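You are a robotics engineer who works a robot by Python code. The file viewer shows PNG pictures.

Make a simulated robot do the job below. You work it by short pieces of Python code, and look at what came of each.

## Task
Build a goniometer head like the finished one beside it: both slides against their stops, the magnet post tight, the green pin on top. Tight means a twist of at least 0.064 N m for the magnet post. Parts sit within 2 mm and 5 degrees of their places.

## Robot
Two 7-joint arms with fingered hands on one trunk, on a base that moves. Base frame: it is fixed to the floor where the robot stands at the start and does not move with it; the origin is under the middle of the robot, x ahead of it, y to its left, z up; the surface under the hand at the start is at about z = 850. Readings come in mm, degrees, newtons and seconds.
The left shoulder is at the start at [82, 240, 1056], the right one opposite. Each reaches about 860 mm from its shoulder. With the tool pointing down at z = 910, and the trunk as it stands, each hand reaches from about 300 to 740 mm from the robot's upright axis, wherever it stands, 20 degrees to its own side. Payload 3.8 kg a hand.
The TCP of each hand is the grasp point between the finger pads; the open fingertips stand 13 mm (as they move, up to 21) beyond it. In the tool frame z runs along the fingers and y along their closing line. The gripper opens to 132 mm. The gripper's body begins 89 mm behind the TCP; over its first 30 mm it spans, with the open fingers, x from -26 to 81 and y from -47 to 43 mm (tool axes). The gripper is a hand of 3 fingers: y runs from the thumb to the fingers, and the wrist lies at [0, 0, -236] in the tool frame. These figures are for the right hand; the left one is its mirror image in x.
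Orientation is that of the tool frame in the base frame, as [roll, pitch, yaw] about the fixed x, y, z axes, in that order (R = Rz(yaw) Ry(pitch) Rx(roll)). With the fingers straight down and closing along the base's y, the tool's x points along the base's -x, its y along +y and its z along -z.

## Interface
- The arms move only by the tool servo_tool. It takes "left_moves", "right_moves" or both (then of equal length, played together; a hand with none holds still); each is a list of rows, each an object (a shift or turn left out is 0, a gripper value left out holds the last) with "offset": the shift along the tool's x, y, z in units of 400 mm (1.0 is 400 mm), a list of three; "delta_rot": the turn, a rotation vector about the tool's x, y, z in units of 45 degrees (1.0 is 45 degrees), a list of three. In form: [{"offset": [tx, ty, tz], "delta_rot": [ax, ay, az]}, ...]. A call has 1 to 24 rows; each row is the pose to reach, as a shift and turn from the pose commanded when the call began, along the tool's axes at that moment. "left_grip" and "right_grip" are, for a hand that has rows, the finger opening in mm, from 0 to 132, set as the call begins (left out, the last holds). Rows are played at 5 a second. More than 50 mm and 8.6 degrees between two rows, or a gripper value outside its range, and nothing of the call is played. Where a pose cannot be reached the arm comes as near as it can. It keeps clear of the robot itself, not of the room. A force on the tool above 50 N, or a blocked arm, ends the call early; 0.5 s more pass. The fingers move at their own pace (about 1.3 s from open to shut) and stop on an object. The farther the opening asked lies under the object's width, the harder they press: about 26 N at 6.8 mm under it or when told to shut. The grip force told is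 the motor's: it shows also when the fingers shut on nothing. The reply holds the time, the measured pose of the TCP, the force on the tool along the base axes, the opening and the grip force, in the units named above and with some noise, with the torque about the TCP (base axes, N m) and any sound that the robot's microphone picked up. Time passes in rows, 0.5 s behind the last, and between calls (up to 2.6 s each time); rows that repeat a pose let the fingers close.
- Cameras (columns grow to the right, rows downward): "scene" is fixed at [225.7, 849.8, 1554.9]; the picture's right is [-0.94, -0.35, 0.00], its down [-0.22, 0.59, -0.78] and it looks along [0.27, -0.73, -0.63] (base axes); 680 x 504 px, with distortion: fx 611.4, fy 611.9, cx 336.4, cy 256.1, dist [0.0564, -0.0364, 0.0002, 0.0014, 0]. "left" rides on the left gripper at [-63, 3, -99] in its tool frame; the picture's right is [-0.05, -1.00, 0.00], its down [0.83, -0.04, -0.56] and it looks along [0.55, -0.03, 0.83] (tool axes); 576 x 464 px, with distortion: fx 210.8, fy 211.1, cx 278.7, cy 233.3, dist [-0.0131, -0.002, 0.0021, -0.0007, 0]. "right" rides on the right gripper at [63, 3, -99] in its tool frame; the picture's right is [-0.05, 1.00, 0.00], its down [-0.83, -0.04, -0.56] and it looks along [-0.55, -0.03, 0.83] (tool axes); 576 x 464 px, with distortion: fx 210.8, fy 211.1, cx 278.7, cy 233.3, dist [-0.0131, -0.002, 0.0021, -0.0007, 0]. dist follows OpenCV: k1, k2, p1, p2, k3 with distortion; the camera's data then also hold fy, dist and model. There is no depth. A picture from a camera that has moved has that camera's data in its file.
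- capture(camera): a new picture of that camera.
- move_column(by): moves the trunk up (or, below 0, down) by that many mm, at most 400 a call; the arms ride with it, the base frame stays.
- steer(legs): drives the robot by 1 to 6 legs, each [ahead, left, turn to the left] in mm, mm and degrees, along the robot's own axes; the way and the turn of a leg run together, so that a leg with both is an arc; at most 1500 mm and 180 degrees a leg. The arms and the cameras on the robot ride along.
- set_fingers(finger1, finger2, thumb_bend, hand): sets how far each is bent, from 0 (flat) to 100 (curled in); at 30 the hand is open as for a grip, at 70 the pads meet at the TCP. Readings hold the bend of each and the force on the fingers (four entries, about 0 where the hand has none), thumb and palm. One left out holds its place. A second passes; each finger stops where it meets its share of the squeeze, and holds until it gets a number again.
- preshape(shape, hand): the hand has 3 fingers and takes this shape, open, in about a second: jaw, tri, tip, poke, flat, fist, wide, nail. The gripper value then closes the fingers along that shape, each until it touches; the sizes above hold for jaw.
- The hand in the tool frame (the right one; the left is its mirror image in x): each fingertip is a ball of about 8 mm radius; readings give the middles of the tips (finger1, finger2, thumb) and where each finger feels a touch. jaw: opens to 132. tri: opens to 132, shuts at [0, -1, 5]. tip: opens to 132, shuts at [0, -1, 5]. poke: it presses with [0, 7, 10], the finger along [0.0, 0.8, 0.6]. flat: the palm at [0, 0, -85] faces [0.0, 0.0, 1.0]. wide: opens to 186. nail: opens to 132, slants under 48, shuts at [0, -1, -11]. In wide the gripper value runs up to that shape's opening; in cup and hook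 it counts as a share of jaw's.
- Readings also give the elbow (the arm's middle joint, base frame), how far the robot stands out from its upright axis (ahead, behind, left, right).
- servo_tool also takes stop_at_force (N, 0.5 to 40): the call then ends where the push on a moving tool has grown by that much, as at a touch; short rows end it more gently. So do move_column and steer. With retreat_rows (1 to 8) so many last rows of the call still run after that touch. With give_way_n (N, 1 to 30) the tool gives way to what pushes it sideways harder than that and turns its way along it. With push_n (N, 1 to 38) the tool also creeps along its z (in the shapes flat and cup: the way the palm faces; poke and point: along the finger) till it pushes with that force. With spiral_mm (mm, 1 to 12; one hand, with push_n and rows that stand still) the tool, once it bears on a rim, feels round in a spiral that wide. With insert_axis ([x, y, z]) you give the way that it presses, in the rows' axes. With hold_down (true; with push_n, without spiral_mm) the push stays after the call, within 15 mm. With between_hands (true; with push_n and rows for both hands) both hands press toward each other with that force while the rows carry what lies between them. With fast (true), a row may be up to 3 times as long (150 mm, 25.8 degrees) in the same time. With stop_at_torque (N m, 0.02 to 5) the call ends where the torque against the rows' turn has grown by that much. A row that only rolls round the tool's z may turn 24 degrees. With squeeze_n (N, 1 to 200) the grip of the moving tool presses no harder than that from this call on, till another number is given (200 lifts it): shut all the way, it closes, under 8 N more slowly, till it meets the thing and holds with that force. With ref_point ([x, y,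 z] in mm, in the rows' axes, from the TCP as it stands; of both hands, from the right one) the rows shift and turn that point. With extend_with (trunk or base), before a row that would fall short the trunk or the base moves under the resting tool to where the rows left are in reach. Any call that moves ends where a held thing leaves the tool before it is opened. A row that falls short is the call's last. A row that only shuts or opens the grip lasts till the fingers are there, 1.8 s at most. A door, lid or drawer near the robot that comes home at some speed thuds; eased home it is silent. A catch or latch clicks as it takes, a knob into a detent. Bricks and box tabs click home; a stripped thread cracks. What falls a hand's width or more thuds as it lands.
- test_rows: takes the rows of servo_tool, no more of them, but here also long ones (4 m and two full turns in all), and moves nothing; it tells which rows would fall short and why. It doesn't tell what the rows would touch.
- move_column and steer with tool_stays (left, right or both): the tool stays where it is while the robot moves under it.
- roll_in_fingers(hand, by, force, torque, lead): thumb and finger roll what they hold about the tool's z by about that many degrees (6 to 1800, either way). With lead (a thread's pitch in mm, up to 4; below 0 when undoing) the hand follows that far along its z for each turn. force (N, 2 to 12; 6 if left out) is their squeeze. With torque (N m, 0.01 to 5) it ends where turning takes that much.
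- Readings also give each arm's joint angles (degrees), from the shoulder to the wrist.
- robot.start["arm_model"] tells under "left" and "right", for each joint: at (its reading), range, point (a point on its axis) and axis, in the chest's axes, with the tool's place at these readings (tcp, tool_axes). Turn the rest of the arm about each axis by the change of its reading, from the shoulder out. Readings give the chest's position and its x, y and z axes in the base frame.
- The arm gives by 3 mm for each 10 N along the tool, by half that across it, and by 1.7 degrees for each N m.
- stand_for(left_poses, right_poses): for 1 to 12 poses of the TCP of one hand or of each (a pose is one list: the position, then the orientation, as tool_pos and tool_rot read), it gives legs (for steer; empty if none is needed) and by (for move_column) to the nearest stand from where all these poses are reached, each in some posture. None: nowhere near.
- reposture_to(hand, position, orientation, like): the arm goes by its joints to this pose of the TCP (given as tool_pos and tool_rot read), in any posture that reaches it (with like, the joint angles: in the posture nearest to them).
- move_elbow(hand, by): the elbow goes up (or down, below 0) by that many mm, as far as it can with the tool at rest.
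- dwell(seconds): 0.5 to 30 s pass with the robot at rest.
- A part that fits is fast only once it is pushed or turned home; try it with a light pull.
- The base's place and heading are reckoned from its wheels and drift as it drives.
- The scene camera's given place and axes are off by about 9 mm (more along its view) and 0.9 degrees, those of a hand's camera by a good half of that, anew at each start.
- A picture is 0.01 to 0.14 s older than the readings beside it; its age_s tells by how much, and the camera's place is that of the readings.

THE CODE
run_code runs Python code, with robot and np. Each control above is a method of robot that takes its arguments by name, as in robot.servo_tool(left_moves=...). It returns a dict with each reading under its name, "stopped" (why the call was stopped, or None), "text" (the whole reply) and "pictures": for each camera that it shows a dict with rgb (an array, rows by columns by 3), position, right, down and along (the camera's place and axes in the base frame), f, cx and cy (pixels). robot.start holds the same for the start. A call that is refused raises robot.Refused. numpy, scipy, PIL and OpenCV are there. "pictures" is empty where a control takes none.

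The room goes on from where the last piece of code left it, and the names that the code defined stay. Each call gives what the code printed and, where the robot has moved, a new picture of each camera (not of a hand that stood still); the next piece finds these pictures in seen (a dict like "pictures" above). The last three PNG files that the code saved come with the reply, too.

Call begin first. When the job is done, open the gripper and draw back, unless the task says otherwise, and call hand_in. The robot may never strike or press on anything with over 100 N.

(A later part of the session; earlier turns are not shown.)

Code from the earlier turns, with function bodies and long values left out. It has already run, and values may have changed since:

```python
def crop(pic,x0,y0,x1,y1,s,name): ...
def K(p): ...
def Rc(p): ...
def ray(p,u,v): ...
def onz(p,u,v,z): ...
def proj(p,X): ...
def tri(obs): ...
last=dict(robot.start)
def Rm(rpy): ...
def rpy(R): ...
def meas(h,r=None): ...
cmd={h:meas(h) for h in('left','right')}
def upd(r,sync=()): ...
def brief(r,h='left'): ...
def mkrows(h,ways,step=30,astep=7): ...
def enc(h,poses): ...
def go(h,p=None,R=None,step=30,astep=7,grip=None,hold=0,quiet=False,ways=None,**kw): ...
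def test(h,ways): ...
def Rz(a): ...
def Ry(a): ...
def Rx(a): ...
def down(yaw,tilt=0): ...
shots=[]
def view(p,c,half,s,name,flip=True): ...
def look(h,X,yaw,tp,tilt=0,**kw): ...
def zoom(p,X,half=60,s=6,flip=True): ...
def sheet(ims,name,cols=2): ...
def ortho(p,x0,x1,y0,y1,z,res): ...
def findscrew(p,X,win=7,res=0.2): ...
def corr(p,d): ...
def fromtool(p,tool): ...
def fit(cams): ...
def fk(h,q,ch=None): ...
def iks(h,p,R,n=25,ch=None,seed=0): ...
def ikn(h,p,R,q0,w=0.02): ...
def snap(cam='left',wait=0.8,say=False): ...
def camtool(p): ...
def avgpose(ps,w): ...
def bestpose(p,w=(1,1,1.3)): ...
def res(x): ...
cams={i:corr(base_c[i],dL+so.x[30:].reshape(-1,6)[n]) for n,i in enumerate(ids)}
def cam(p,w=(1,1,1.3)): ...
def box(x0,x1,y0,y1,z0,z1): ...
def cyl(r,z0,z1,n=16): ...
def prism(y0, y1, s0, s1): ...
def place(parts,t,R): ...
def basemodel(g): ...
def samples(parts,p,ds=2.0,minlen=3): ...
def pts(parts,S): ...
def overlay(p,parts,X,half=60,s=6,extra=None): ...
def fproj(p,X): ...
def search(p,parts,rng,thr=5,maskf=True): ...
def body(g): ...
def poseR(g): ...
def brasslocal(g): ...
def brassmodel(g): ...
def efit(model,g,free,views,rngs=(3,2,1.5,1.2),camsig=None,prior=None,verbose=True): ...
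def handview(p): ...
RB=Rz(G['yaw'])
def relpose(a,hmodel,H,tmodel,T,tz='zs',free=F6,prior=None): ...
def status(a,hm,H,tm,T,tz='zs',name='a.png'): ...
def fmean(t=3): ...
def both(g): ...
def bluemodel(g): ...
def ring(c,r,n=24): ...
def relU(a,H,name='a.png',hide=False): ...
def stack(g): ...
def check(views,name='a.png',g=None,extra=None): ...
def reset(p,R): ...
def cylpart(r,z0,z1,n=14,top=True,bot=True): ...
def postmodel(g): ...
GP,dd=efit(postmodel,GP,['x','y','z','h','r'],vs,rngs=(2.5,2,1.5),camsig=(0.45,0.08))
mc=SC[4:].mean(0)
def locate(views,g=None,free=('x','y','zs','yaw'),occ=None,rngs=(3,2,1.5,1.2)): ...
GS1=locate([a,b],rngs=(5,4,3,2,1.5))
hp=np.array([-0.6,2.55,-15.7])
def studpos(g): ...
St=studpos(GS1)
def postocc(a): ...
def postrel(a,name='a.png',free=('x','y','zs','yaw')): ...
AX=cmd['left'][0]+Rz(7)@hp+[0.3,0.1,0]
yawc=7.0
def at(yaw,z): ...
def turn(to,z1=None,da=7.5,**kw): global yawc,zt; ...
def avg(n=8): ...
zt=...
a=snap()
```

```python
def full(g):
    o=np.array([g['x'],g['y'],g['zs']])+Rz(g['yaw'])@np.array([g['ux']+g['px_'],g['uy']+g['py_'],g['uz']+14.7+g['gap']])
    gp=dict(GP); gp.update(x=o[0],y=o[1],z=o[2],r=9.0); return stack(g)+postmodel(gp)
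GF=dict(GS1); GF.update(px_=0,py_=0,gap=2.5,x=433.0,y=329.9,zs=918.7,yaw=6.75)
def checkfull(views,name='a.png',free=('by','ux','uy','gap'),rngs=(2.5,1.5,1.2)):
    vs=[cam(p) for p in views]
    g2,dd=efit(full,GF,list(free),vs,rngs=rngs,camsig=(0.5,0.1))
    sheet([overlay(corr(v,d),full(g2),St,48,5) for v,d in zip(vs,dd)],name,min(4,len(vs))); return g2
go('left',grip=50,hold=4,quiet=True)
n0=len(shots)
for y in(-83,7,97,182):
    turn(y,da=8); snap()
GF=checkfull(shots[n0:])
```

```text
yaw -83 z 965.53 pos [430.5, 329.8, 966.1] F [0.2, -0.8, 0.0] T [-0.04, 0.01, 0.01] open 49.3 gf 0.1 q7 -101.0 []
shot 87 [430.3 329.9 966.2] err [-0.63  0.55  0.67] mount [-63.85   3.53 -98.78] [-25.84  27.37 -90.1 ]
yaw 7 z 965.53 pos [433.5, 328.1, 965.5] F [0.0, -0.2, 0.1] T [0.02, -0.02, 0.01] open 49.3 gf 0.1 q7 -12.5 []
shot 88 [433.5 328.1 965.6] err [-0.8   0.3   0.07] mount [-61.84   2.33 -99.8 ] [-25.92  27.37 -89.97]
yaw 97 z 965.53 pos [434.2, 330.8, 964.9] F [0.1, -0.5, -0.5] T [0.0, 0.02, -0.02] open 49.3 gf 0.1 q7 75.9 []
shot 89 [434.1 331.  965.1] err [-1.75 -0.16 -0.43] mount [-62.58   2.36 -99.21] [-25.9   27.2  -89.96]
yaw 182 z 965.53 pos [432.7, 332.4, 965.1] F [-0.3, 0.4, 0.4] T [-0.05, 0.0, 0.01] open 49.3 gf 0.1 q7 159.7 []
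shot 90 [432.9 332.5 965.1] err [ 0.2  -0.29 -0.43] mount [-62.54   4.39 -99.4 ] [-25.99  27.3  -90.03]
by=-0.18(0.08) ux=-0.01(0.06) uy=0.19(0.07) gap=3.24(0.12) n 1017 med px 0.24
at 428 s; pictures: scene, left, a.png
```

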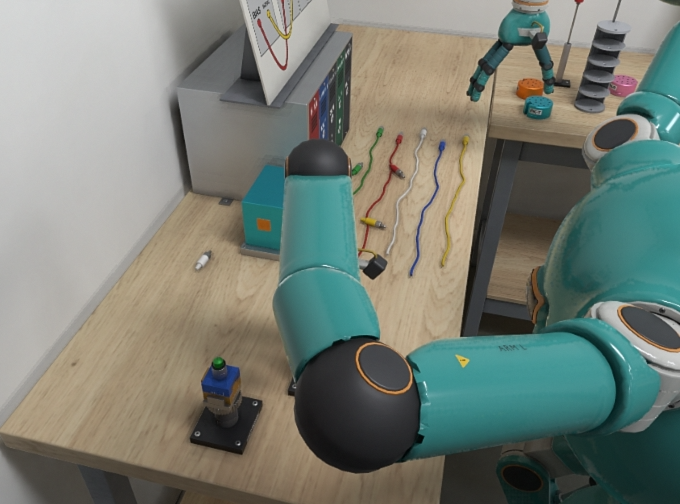

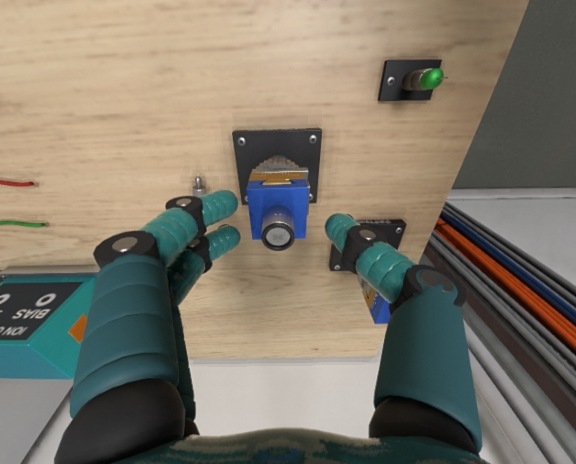

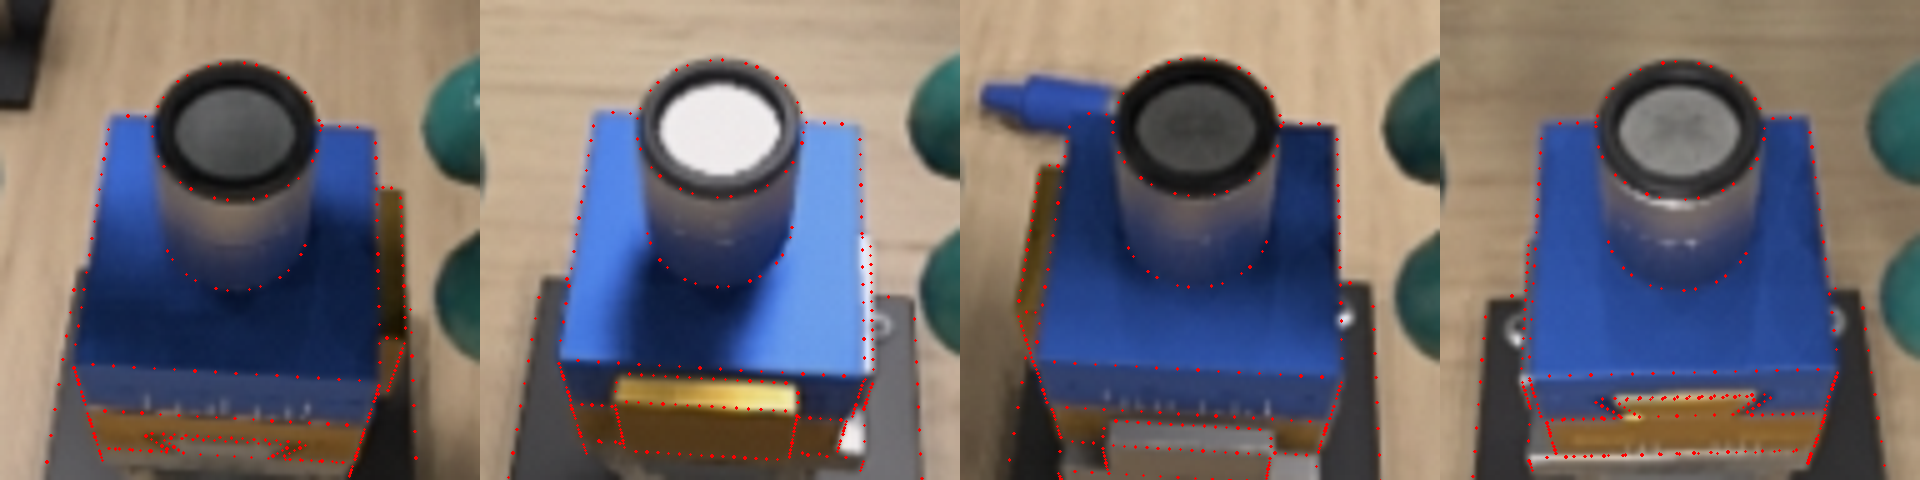

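```python
def stroke(dz=1.0,sq=6,seg=40,tlim=0.05):
    global zt
    go('left',grip=0,hold=8,squeeze_n=sq,quiet=True); print(last['left_fingertips'],last['left_finger forces'])
    turn(yawc-1,zt-0.4)
    while yawc>-139:
        y=max(-140,yawc-seg); r=turn(y,zt-dz*(yawc-y)/360,da=6,stop_at_torque=0.09); m=avg(3).mean(0)
        if r['stopped'] or np.linalg.norm(m[:3])>7 or m[5]>tlim: return False
    return True
def rewind():
    global GF
    go('left',grip=50,hold=4,quiet=True); n0=len(shots)
    for y in(-83,7,97,182):
        turn(y,da=8); snap()
    GF=checkfull(shots[n0:])
ok=stroke()
if ok: rewind()
```

```text
[[-12.3, 12.4, 6.1], [11.6, 13.1, 5.3], [-0.4, -12.9, 4.3]] [3.4, 2.5, 0.1, 0.1, 6.0, 0.1]
yaw 181 z 965.13 pos [432.6, 332.6, 964.8] F [-1.0, -0.3, 0.0] T [0.0, -0.05, -0.02] open 8.3 gf 6.2 q7 158.6 []
yaw 141 z 965.02 pos [434.1, 331.8, 965.7] F [-0.1, -0.8, 0.6] T [-0.02, 0.02, 0.04] open 8.6 gf 4.3 q7 118.8 []
avgF [-0.1  -0.73  0.27] avgT [0.02, 0.01, 0.017] +- 0.011
yaw 101 z 964.9 pos [435.5, 332.0, 964.5] F [-0.6, -1.1, -0.4] T [-0.03, -0.01, -0.03] open 9.5 gf 4.3 q7 79.2 []
avgF [-0.3  -1.63  0.1 ] avgT [-0.007, -0.007, 0.027] +- 0.003
yaw 61 z 964.79 pos [434.7, 328.8, 965.7] F [0.3, -1.6, -0.3] T [0.0, -0.01, -0.02] open 8.8 gf 3.5 q7 40.2 []
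avgF [-0.2  -1.93 -0.43] avgT [-0.01, -0.02, 0.05] +- 0.005
yaw 21 z 964.68 pos [435.3, 328.7, 964.4] F [-1.6, 0.2, 0.1] T [-0.02, 0.0, 0.01] open 8.3 gf 4.6 q7 1.3 []
avgF [-1.37 -0.1   0.03] avgT [0.01, 0.01, 0.033] +- 0.005
yaw -19 z 964.57 pos [434.3, 326.9, 966.1] F [-2.0, -0.9, -0.1] T [-0.03, -0.02, 0.03] open 8.4 gf 3.9 q7 -37.7 []
avgF [-0.63 -0.17  0.  ] avgT [0.007, -0.02, 0.003] +- 0.01
yaw -59 z 964.46 pos [429.9, 328.8, 965.3] F [0.1, -0.5, -0.8] T [-0.01, 0.0, 0.03] open 7.6 gf 4.4 q7 -77.0 []
avgF [-0.8   0.73 -0.1 ] avgT [-0.007, 0.027, 0.03] +- 0.017
yaw -99 z 964.35 pos [431.2, 329.2, 965.3] F [-2.4, -1.3, 0.0] T [0.0, 0.05, -0.02] open 9.6 gf 4.2 q7 -116.9 []
avgF [-0.73 -0.    0.03] avgT [-0.013, 0.03, 0.013] +- 0.01
yaw -139 z 964.24 pos [431.1, 332.1, 965.0] F [0.3, 0.7, 0.1] T [-0.01, -0.01, 0.03] open 7.6 gf 4.2 q7 -156.6 []
avgF [-0.1   0.4  -0.13] avgT [0.013, 0.017, 0.023] +- 0.012
yaw -83 z 964.24 pos [430.6, 330.1, 965.9] F [0.6, -0.2, -1.5] T [-0.02, -0.01, 0.03] open 49.0 gf 0.1 q7 -101.3 []
shot 91 [430.8 329.5 964.7] err [-0.13  0.15  0.46] mount [-63.37   2.72 -99.3 ] [-25.88  27.38 -89.94]
yaw 7 z 964.24 pos [433.3, 327.6, 965.3] F [-0.4, 0.4, 0.6] T [0.02, -0.02, 0.02] open 49.0 gf 0.0 q7 -12.4 []
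shot 92 [433.3 327.5 964.9] err [-1.   -0.3   0.66] mount [-62.79   2.5  -98.92] [-25.92  27.12 -90.  ]
yaw 97 z 964.24 pos [436.3, 330.6, 964.4] F [0.0, 0.5, -0.2] T [0.0, 0.0, -0.01] open 49.0 gf 0.1 q7 75.6 []
shot 93 [436.4 330.5 964.2] err [ 0.55 -0.66 -0.04] mount [ -61.25    4.29 -100.21] [-25.9   27.19 -89.9 ]
yaw 182 z 964.24 pos [431.2, 330.9, 964.7] F [-0.4, 0.1, 0.4] T [0.05, 0.0, -0.01] open 49.0 gf 0.1 q7 160.1 []
shot 94 [431.3 331.1 964.7] err [-1.4  -1.69  0.46] mount [-61.7    3.   -98.61] [-25.77  27.31 -90.1 ]
by=-0.17(0.08) ux=-0.38(0.07) uy=-0.03(0.07) gap=2.55(0.13) n 1033 med px 0.28
at 473 s; pictures: scene, a.png
```

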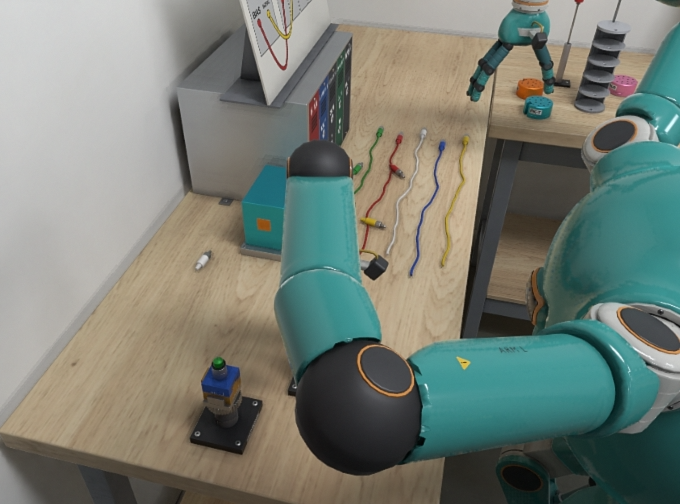

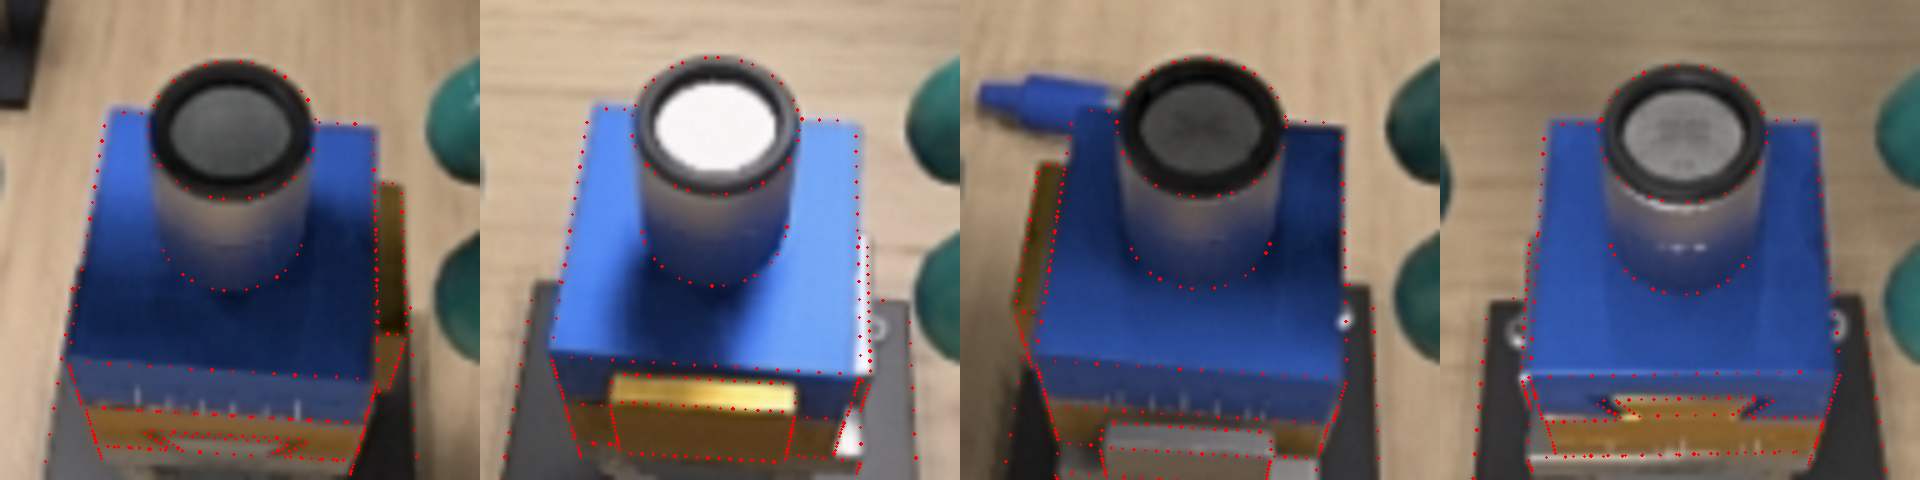

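```python
import io,contextlib
for k in range(2):
    turn(yawc-0.1,966.0)
    buf=io.StringIO()
    with contextlib.redirect_stdout(buf): ok=stroke(dz=0.8,tlim=0.058)
    print('\n'.join(l for l in buf.getvalue().split('\n') if l.startswith(('avgF','t ','   >','ERR')) or "['" in l))
    print('ok',ok,yawc)
    if not ok: break
    with contextlib.redirect_stdout(buf): rewind()
    print(buf.getvalue().strip().split('\n')[-1])
```

```text
yaw 181.9 z 966.0 pos [433.1, 331.6, 965.6] F [0.0, 0.5, -0.4] T [-0.01, 0.01, -0.01] open 49.0 gf 0.0 q7 159.5 []
avgF [ 1.3  -0.47 -0.17] avgT [-0.007, -0.027, 0.03] +- 0.005
avgF [-0.13 -0.37  0.47] avgT [-0.01, -0.003, 0.027] +- 0.01
avgF [-0.17 -1.2  -0.1 ] avgT [-0.01, 0.003, 0.02] +- 0.008
avgF [-2.43 -0.8  -0.33] avgT [0.007, 0.027, 0.023] +- 0.007
avgF [-0.8   0.07  0.07] avgT [0.023, 0.023, -0.003] +- 0.012
avgF [-1.47  0.47  0.53] avgT [0.023, 0.017, 0.023] +- 0.007
avgF [-1.17 -0.77 -0.27] avgT [-0.013, 0.003, 0.013] +- 0.012
avgF [-0.63  0.63 -0.07] avgT [0.007, -0.013, 0.013] +- 0.003
ok True -139.1
by=-1.06(0.08) ux=-0.30(0.06) uy=-0.91(0.08) gap=1.98(0.13) n 981 med px 0.26
yaw 181.9 z 966.0 pos [432.2, 332.4, 966.5] F [-0.8, 0.3, 0.2] T [-0.02, 0.0, 0.04] open 49.5 gf 0.2 q7 159.4 []
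avgF [ 1.07 -0.67  0.1 ] avgT [-0.003, 0.003, 0.017] +- 0.011
avgF [ 0.1  -0.87  0.23] avgT [-0.013, 0.01, 0.027] +- 0.007
avgF [ 0.33 -2.1   0.87] avgT [-0.027, 0.003, 0.017] +- 0.005
avgF [-3.   -2.2   0.13] avgT [-0.023, 0.03, 0.087] +- 0.01
ok False 20.900000000000006
at 537 s; pictures: scene, left, a.png
```

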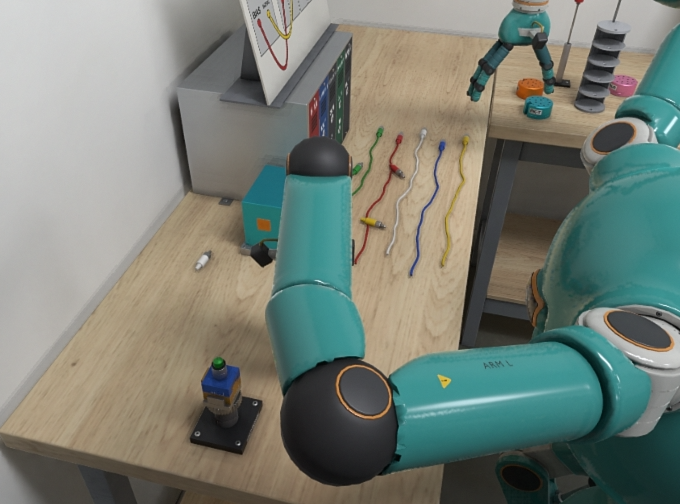

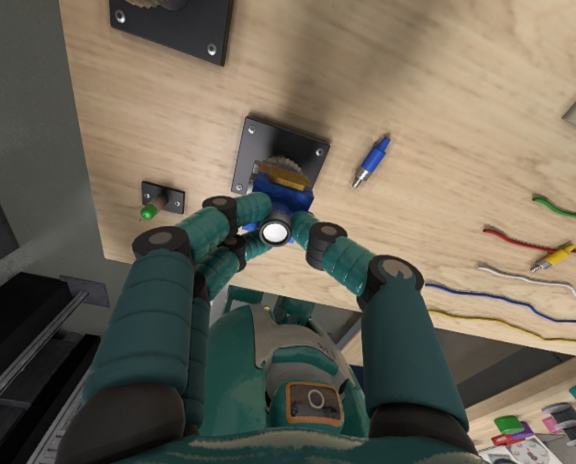

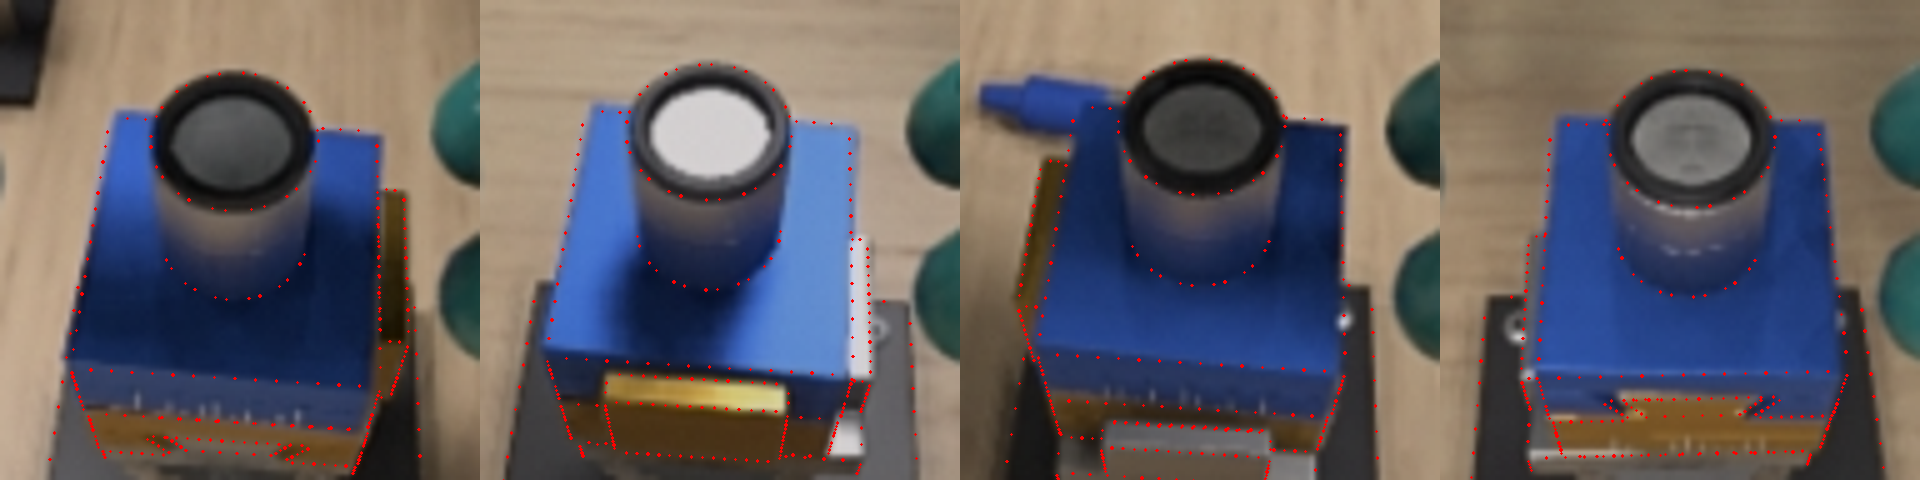

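```python
L=avg(10); print(L[:,5]); print(last['left_fingertips'],last['left_finger forces'],last['left_finger_force'])
def fullm(g):
    return full(g)+[(cyl(6.3,0,11)+np.array([g['x'],g['y'],g['zs']+g['uz']+14.7+g['gap']+19.5]),[])]
GM=dict(GF); GM.update(x=mc[0],y=mc[1],zs=918.8,yaw=6.8,by=0,ux=0,uy=0,gap=1)
vs=[cams[i] for i in(0,4,5,6,7,8)]
GM,dd=efit(fullm,GM,['x','y','by','ux','uy','gap','uz'],vs,rngs=(2.5,1.5,1.2),camsig=(0.4,0.08))
sheet([overlay(corr(v,d),fullm(GM),[mc[0],mc[1],950],42,6) for v,d in zip(vs,dd)],'a.png',3)
```

```text
avgF [-2.83 -2.    0.41] avgT [-0.002, 0.021, 0.081] +- 0.004
[0.08 0.09 0.11 0.08 0.08 0.07 0.08 0.06 0.09 0.07]
[[-12.6, 14.4, 5.4], [12.0, 11.2, 4.8], [0.0, -12.1, 3.9]] [3.4, 8.2, 0.1, 0.1, 6.5, 0.0] 5.8
x=519.86(0.21) y=445.04(0.22) by=-0.22(0.09) ux=-0.21(0.06) uy=-0.14(0.08) gap=1.14(0.20) uz=15.28(0.12) n 1733 med px 0.24
at 542 s; pictures: scene, a.png
```

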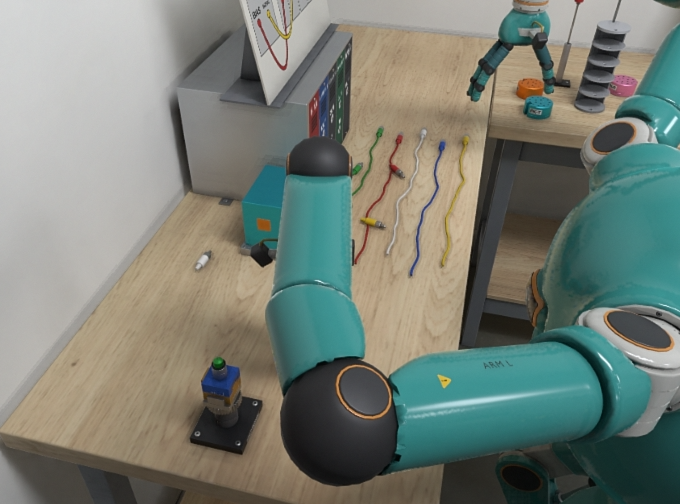

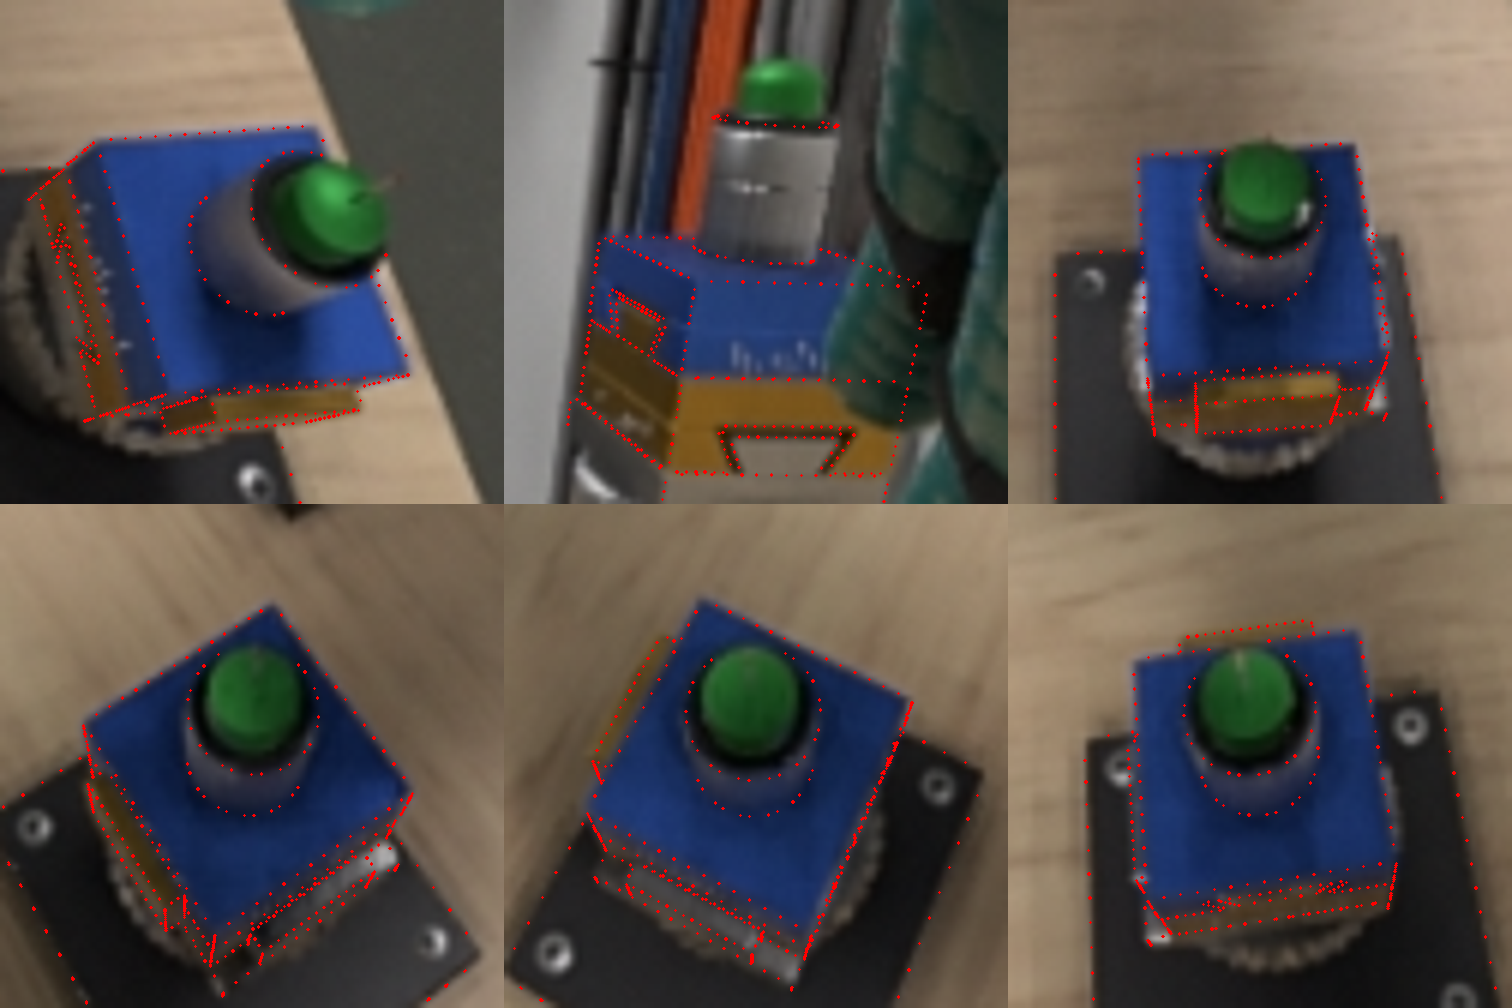

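```python
turn(yawc+3); 
go('left',grip=60,hold=4,quiet=True); n0=len(shots)
for y in(7,-83):
    turn(y,da=8); snap()
go('left',cmd['left'][0]+[0,0,25],grip=80,quiet=True)
look('left',St+[0,0,5],-83,[-25,2,5],tilt=42,quiet=True); low=snap()
look('left',St+[0,0,5],-83,[0,2,35],tilt=0,quiet=True)
go('left',*at(-83,975),quiet=True); zt=975; yawc=-83
for y in(97,182):
    turn(y,966 if y==97 else None,da=8); snap()
GF=checkfull(shots[n0:],free=('by','ux','uy','gap','uz','byaw','uyaw'))
sheet([overlay(cam(low),None,St,60,8),overlay(cams[4],None,[mc[0],mc[1],948],30,16)],'b.png')
```

```text
yaw 23.900000000000006 z 965.24 pos [434.0, 325.6, 966.0] F [-2.1, -2.1, 0.6] T [-0.01, 0.02, 0.05] open 7.7 gf 5.8 q7 3.9 []
yaw 7 z 965.24 pos [432.7, 326.7, 965.5] F [-0.8, 0.0, -0.9] T [0.0, 0.03, -0.01] open 59.1 gf 0.1 q7 -12.3 []
shot 99 [432.8 326.7 965.4] err [-1.5  -1.1   0.16] mount [ -63.86    3.86 -100.78] [-25.88  27.34 -89.99]
yaw -83 z 965.24 pos [430.5, 328.5, 964.7] F [0.0, -0.1, -0.5] T [-0.03, 0.01, 0.0] open 59.1 gf 0.0 q7 -100.9 []
shot 100 [430.4 329.  964.8] err [-0.53 -0.35 -0.44] mount [-61.95   3.36 -99.52] [-25.82  27.33 -90.04]
shot 101 [428.4 344.1 975.1] err [-0.85 -0.93  1.63] mount [-62.9    2.87 -97.82] [-25.91  27.23 -89.96]
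yaw 97 z 966 pos [435.6, 332.3, 966.3] F [-0.2, -0.3, 0.0] T [-0.06, 0.04, -0.02] open 79.2 gf 0.1 q7 69.9 []
shot 102 [435.6 332.3 966.3] err [-0.25  1.14  0.3 ] mount [-60.9    3.06 -98.4 ] [-25.91  27.39 -90.03]
yaw 182 z 966 pos [432.2, 332.9, 966.5] F [0.7, 0.0, 0.2] T [0.02, 0.0, -0.01] open 79.2 gf 0.0 q7 155.2 []
shot 103 [432.3 332.9 966.5] err [-0.4   0.11  0.5 ] mount [-62.73   4.58 -97.43] [-25.76  27.41 -90.14]
by=-0.21(0.07) ux=-0.10(0.05) uy=-0.13(0.06) gap=0.95(0.10) uz=15.36(0.09) byaw=-0.34(0.20) uyaw=-0.55(0.16) n 1235 med px 0.23
at 565 s; pictures: scene, left, a.png, b.png
```

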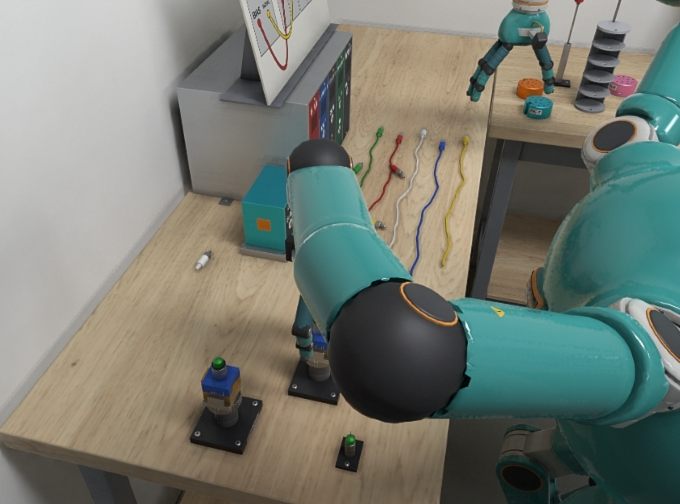

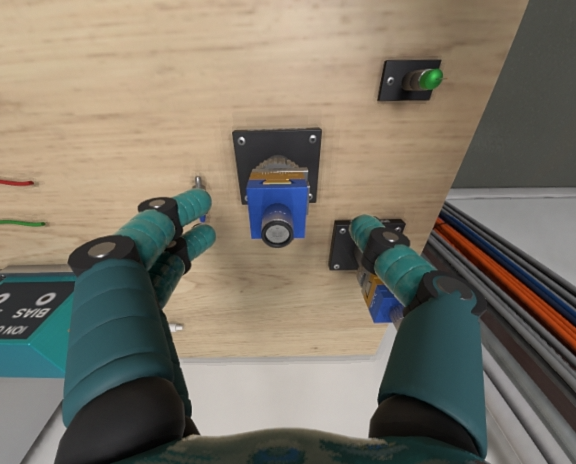

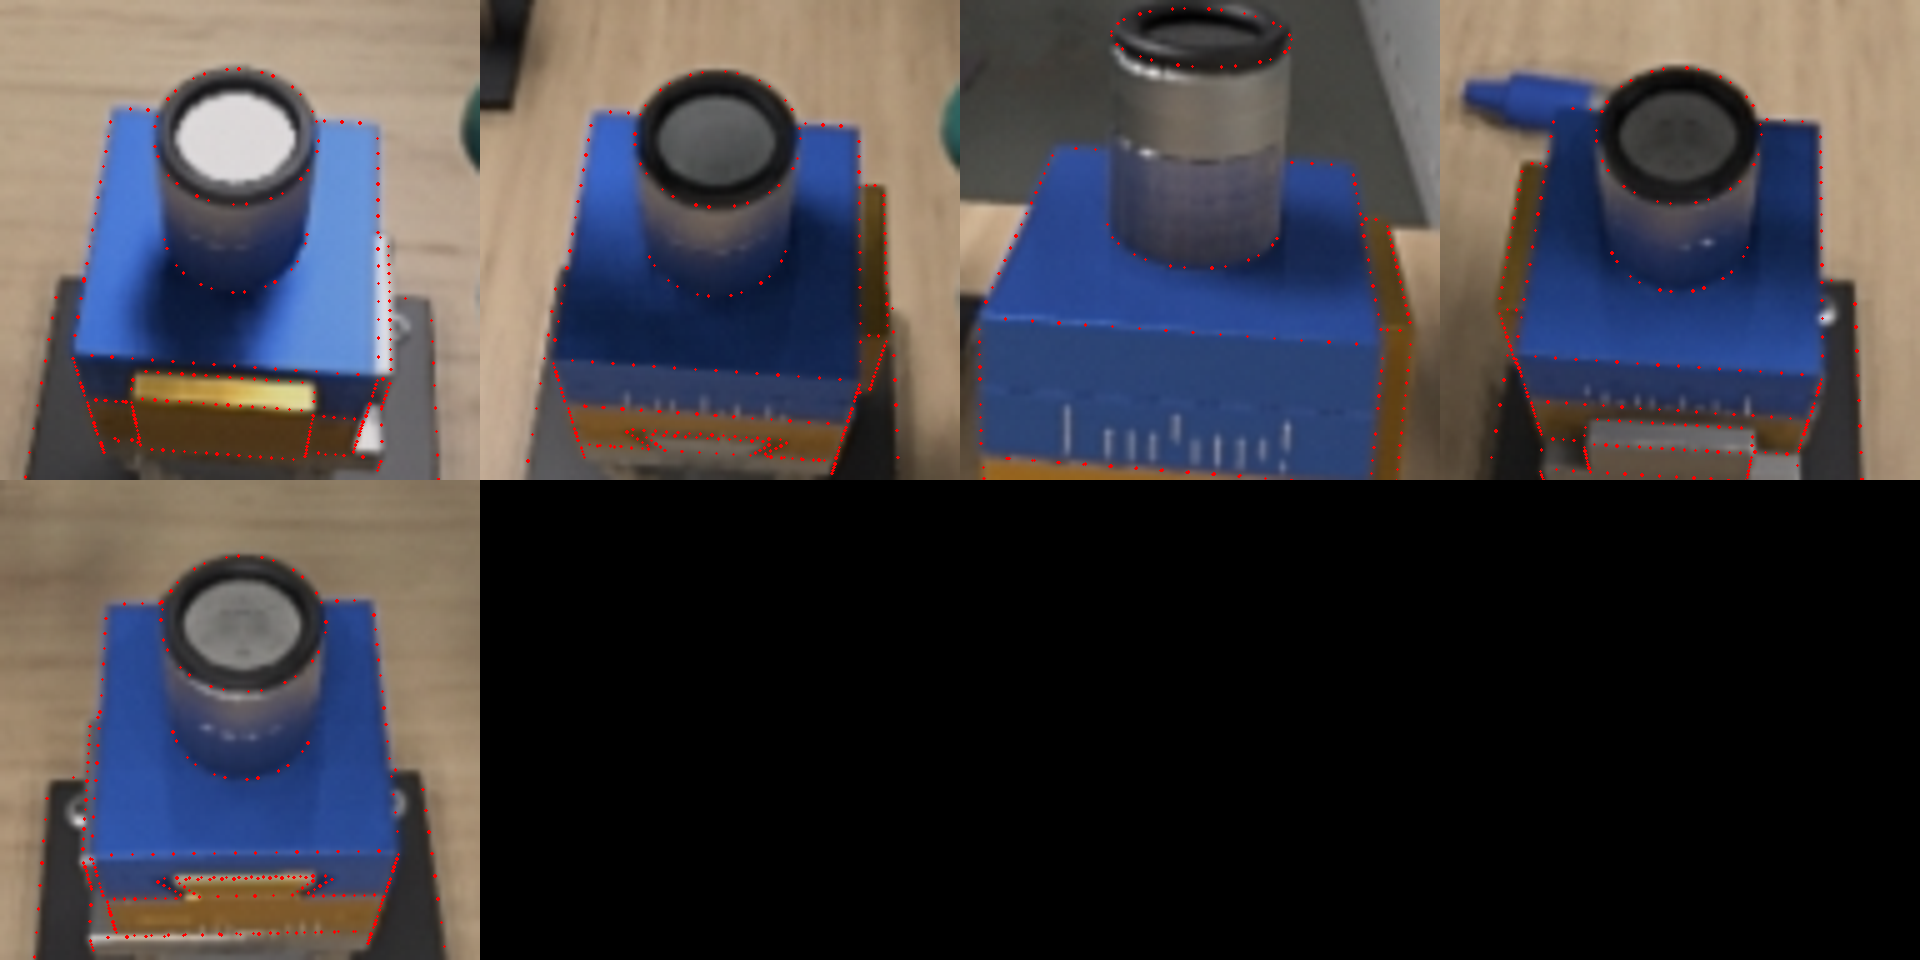

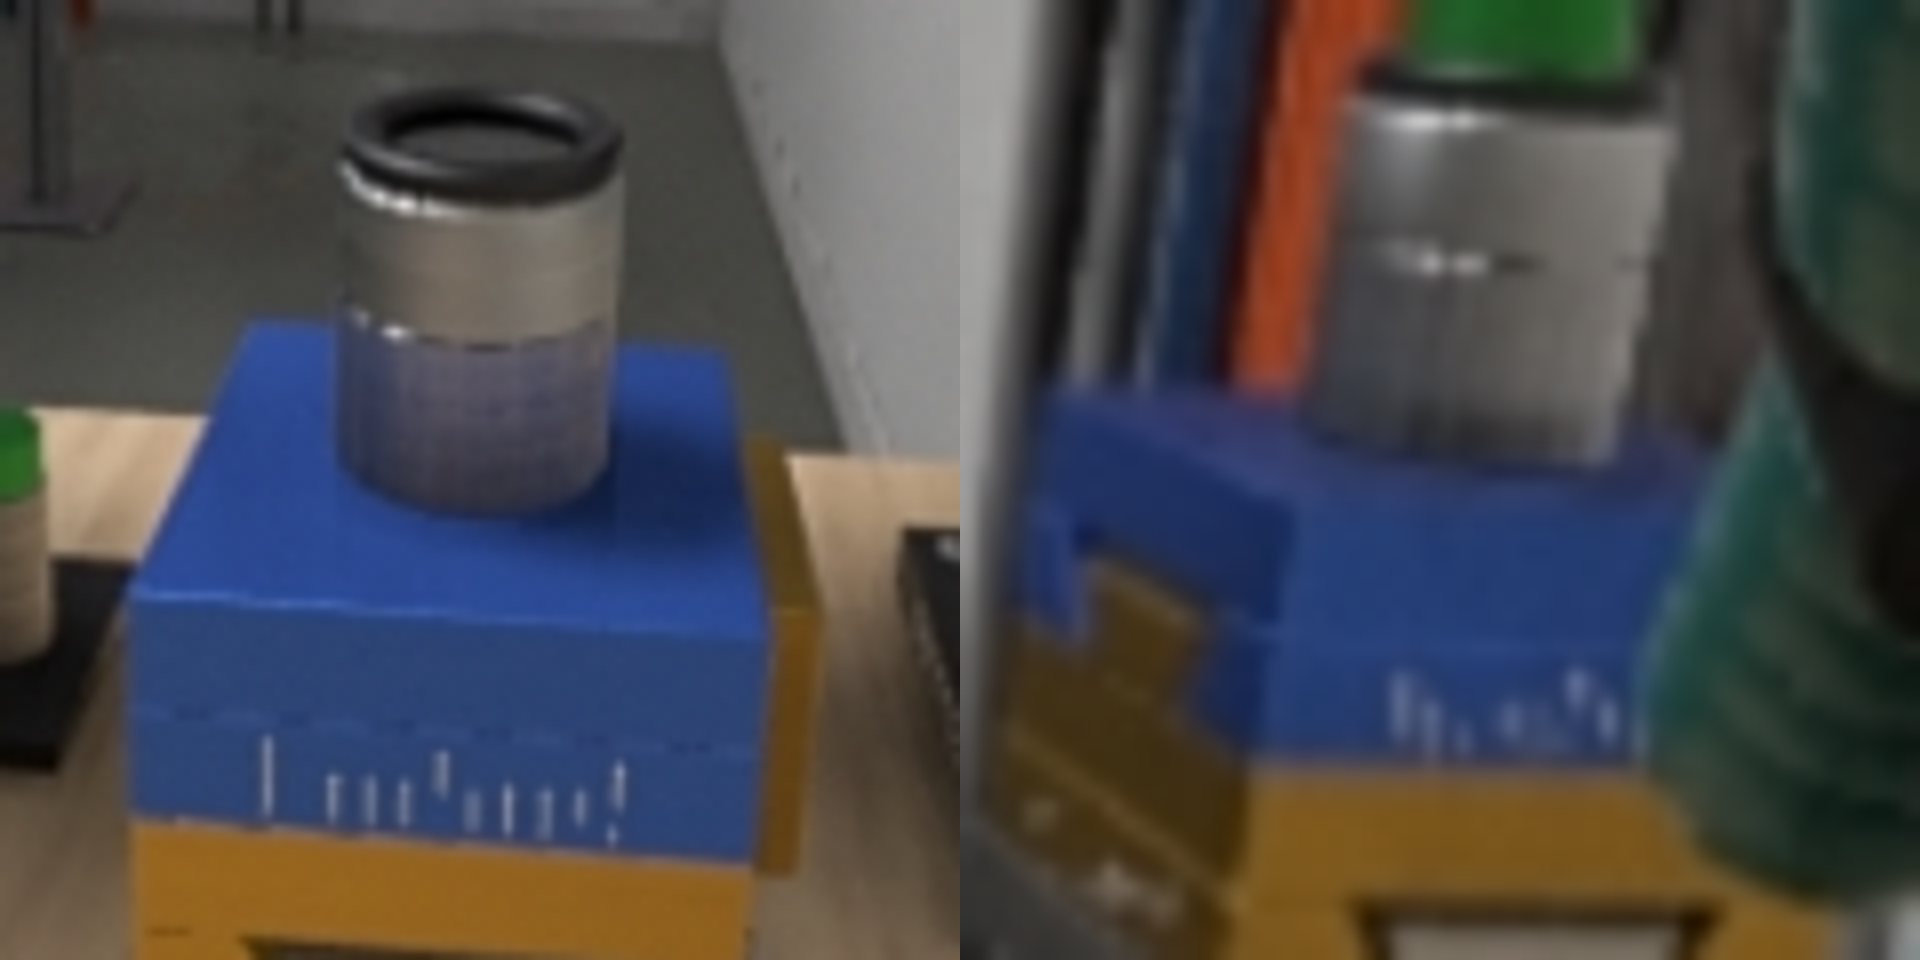

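```python
turn(100,965.5,da=8); L0=avg(12); tz0=L0[:,5].mean()
go('left',grip=0,hold=10,squeeze_n=10,quiet=True); print(last['left_fingertips'],last['left_finger forces'])
def net(n=8):
    L=[]
    for i in range(n):
        r=upd(robot.dwell(seconds=0.5)); L.append(r['left_wrist_force']+r['left_torque'])
    m=np.mean(L,0); rr=Rz(yawc)@hp/1000; t=m[5]-(rr[0]*m[1]-rr[1]*m[0])
    print('   yaw',round(yawc,1),'F',m[:3],'Tz about post %.3f'%t,'tips y',[f[1] for f in last['left_fingertips']]); return t,m
net()
for k in range(20):
    buf=io.StringIO()
    with contextlib.redirect_stdout(buf): r=turn(yawc-2,da=1)
    if '[]' not in buf.getvalue() or r['stopped']: print(buf.getvalue())
    t,m=net()
    if t>0.103 or r['stopped'] or np.linalg.norm(m[:3])>8: break
net(16)
```

```text
yaw 100 z 965.5 pos [435.3, 330.5, 966.1] F [-0.3, 0.0, 0.3] T [-0.04, 0.02, 0.01] open 79.2 gf 0.1 q7 74.8 []
avgF [0.07 0.11 0.24] avgT [0.003, 0.008, -0.002] +- 0.008
[[-12.6, 11.0, 5.5], [11.7, 13.8, 4.7], [0.0, -11.9, 4.0]] [4.2, 6.1, 0.0, 0.0, 9.8, 0.0]
   yaw 100 F [-0.14  0.39 -0.07] Tz about post 0.006 tips y [11.0, 13.8, -11.9]
   yaw 98 F [ 0.38 -0.21  0.03] Tz about post 0.019 tips y [11.0, 13.4, -11.9]
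   yaw 96 F [-0.06 -0.51 -0.28] Tz about post 0.021 tips y [11.0, 13.4, -11.9]
   yaw 94 F [ 0.   -0.35 -0.24] Tz about post 0.038 tips y [11.0, 13.4, -11.9]
   yaw 92 F [-0.24 -0.44 -0.09] Tz about post 0.029 tips y [11.0, 13.4, -11.9]
   yaw 90 F [-0.14 -0.44  0.11] Tz about post 0.015 tips y [12.0, 13.4, -11.9]
   yaw 88 F [ 0.23 -0.3   0.21] Tz about post 0.034 tips y [12.0, 13.4, -11.9]
   yaw 86 F [ 0.18 -0.42 -0.04] Tz about post 0.048 tips y [12.0, 13.4, -11.9]
   yaw 84 F [-0.06 -0.74 -0.46] Tz about post 0.068 tips y [12.0, 13.4, -11.9]
   yaw 82 F [-0.31 -0.46 -0.75] Tz about post 0.088 tips y [11.4, 10.9, -11.9]
   yaw 80 F [-0.17 -0.65 -0.61] Tz about post 0.093 tips y [11.7, 10.9, -11.9]
   yaw 78 F [-0.19 -0.7   0.13] Tz about post 0.082 tips y [11.7, 10.9, -11.9]
   yaw 76 F [-0.44 -0.89  0.06] Tz about post 0.090 tips y [11.7, 10.9, -11.9]
   yaw 74 F [-0.53 -0.79 -0.21] Tz about post 0.107 tips y [11.7, 10.9, -11.9]
   yaw 74 F [ 0.06 -0.61  0.07] Tz about post 0.094 tips y [11.7, 10.9, -11.9]
at 652 s; pictures: scene, left
```

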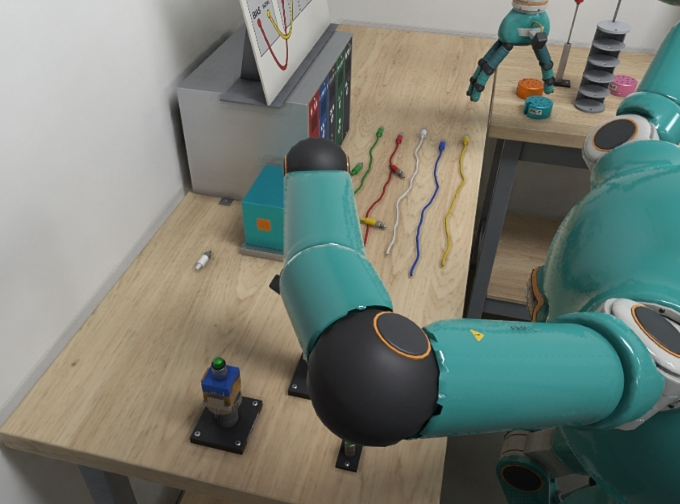

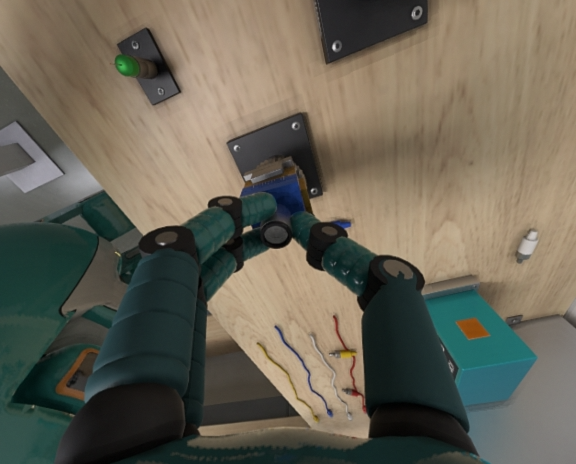

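```python
for k in range(5):
    buf=io.StringIO()
    with contextlib.redirect_stdout(buf): r=turn(yawc-2,da=1)
    if '[]' not in buf.getvalue() or r['stopped']: print(buf.getvalue())
    t,m=net(14)
    if t>0.112 or r['stopped'] or np.linalg.norm(m[:3])>8: break
net(20)
```

```text
yaw 72 F [-0.06 -0.79 -0.05] Tz about post 0.109 tips y [11.6, 10.9, -11.9]
   yaw 70 F [-0.23 -1.   -0.06] Tz about post 0.112 tips y [10.5, 10.9, -11.9]
   yaw 68 F [-0.01 -1.48  0.16] Tz about post 0.108 tips y [10.2, 10.9, -11.9]
   yaw 66 F [ 0.46 -2.64 -0.03] Tz about post 0.122 tips y [10.2, 10.9, -11.9]
   yaw 66 F [ 0.37 -2.56  0.27] Tz about post 0.118 tips y [10.2, 10.9, -11.9]
at 694 s; pictures: scene, left
```

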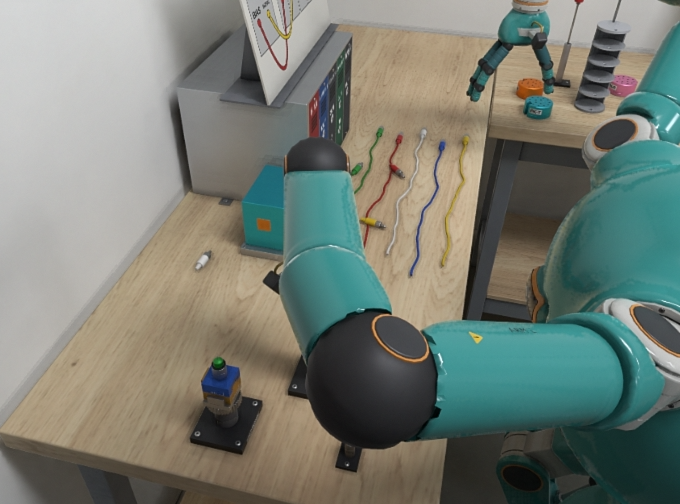

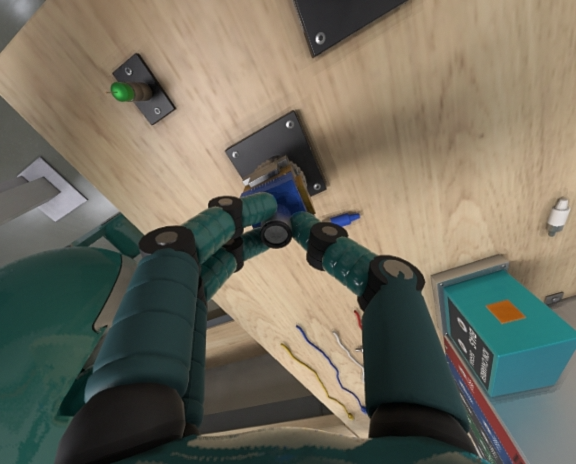

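```python
turn(yawc+5,da=1); net(4)
go('left',cmd['left'][0]+RB@[0.8,0,0],quiet=True); net(3)
go('left',grip=60,hold=5,quiet=True)
go('left',cmd['left'][0]+[0,0,40],step=10,quiet=True)
Pn,_=tri([(cam(shots[103]),430,78),(cam(shots[86]),416,201),(cam(shots[82]),0,0)][:2]+[(cam(shots[81]),177,211)]); print(Pn,_)
go('left',[380,400,1005],down(7),grip=80,quiet=True)
n0=len(shots)
for yaw,tp,tilt in((7,[-12,0,35],0),(52,[-12,0,35],0),(97,[-12,0,30],0),(150,[-12,0,30],0),(150,[-15,0,20],25)):
    r=look('left',Pn,yaw,tp,tilt,quiet=True); snap()
print(last['left_joint angles'])
sheet([zoom(cam(p),Pn-[0,0,5],35,7) for p in shots[n0:]],'a.png',3)
```

```text
yaw 71 z 965.5 pos [435.2, 329.3, 966.5] F [0.5, -1.3, -0.3] T [-0.08, 0.03, 0.06] open 7.8 gf 10.1 q7 46.0 []
   yaw 71 F [ 0.28 -1.   -0.07] Tz about post 0.035 tips y [10.2, 11.8, -11.9]
   yaw 71 F [ 0.23 -1.73 -0.03] Tz about post 0.032 tips y [10.2, 11.8, -11.9]
[349.25 431.57 883.57] [1.2, 0.6, 0.6]
shot 104 [337.2 429.  919.9] err [-0.14 -1.11  1.33] mount [-61.65   2.42 -99.12] [-26.01  27.2  -89.99]
shot 105 [341.2 422.7 918.5] err [-0.66  0.58 -0.07] mount [ -60.05    1.12 -100.72] [-25.59  27.11 -89.94]
shot 106 [350.  419.9 914.2] err [-0.71  0.24  0.63] mount [-62.12   4.23 -98.32] [-25.84  27.25 -90.02]
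shot 107 [359.2 425.7 913.5] err [-0.44  0.13 -0.07] mount [-62.19   4.58 -98.82] [-25.93  27.35 -90.17]
ERR 2.9 5.1
shot 108 [353.7 427.3 909.9] err [-0.2  0.1 -0.4] mount [-62.02   3.38 -98.22] [-25.82  27.14 -89.95]
[3.3, 94.8, 43.4, 143.7, -82.1, 80.3, 118.7]
at 720 s; pictures: scene, left, a.png
```

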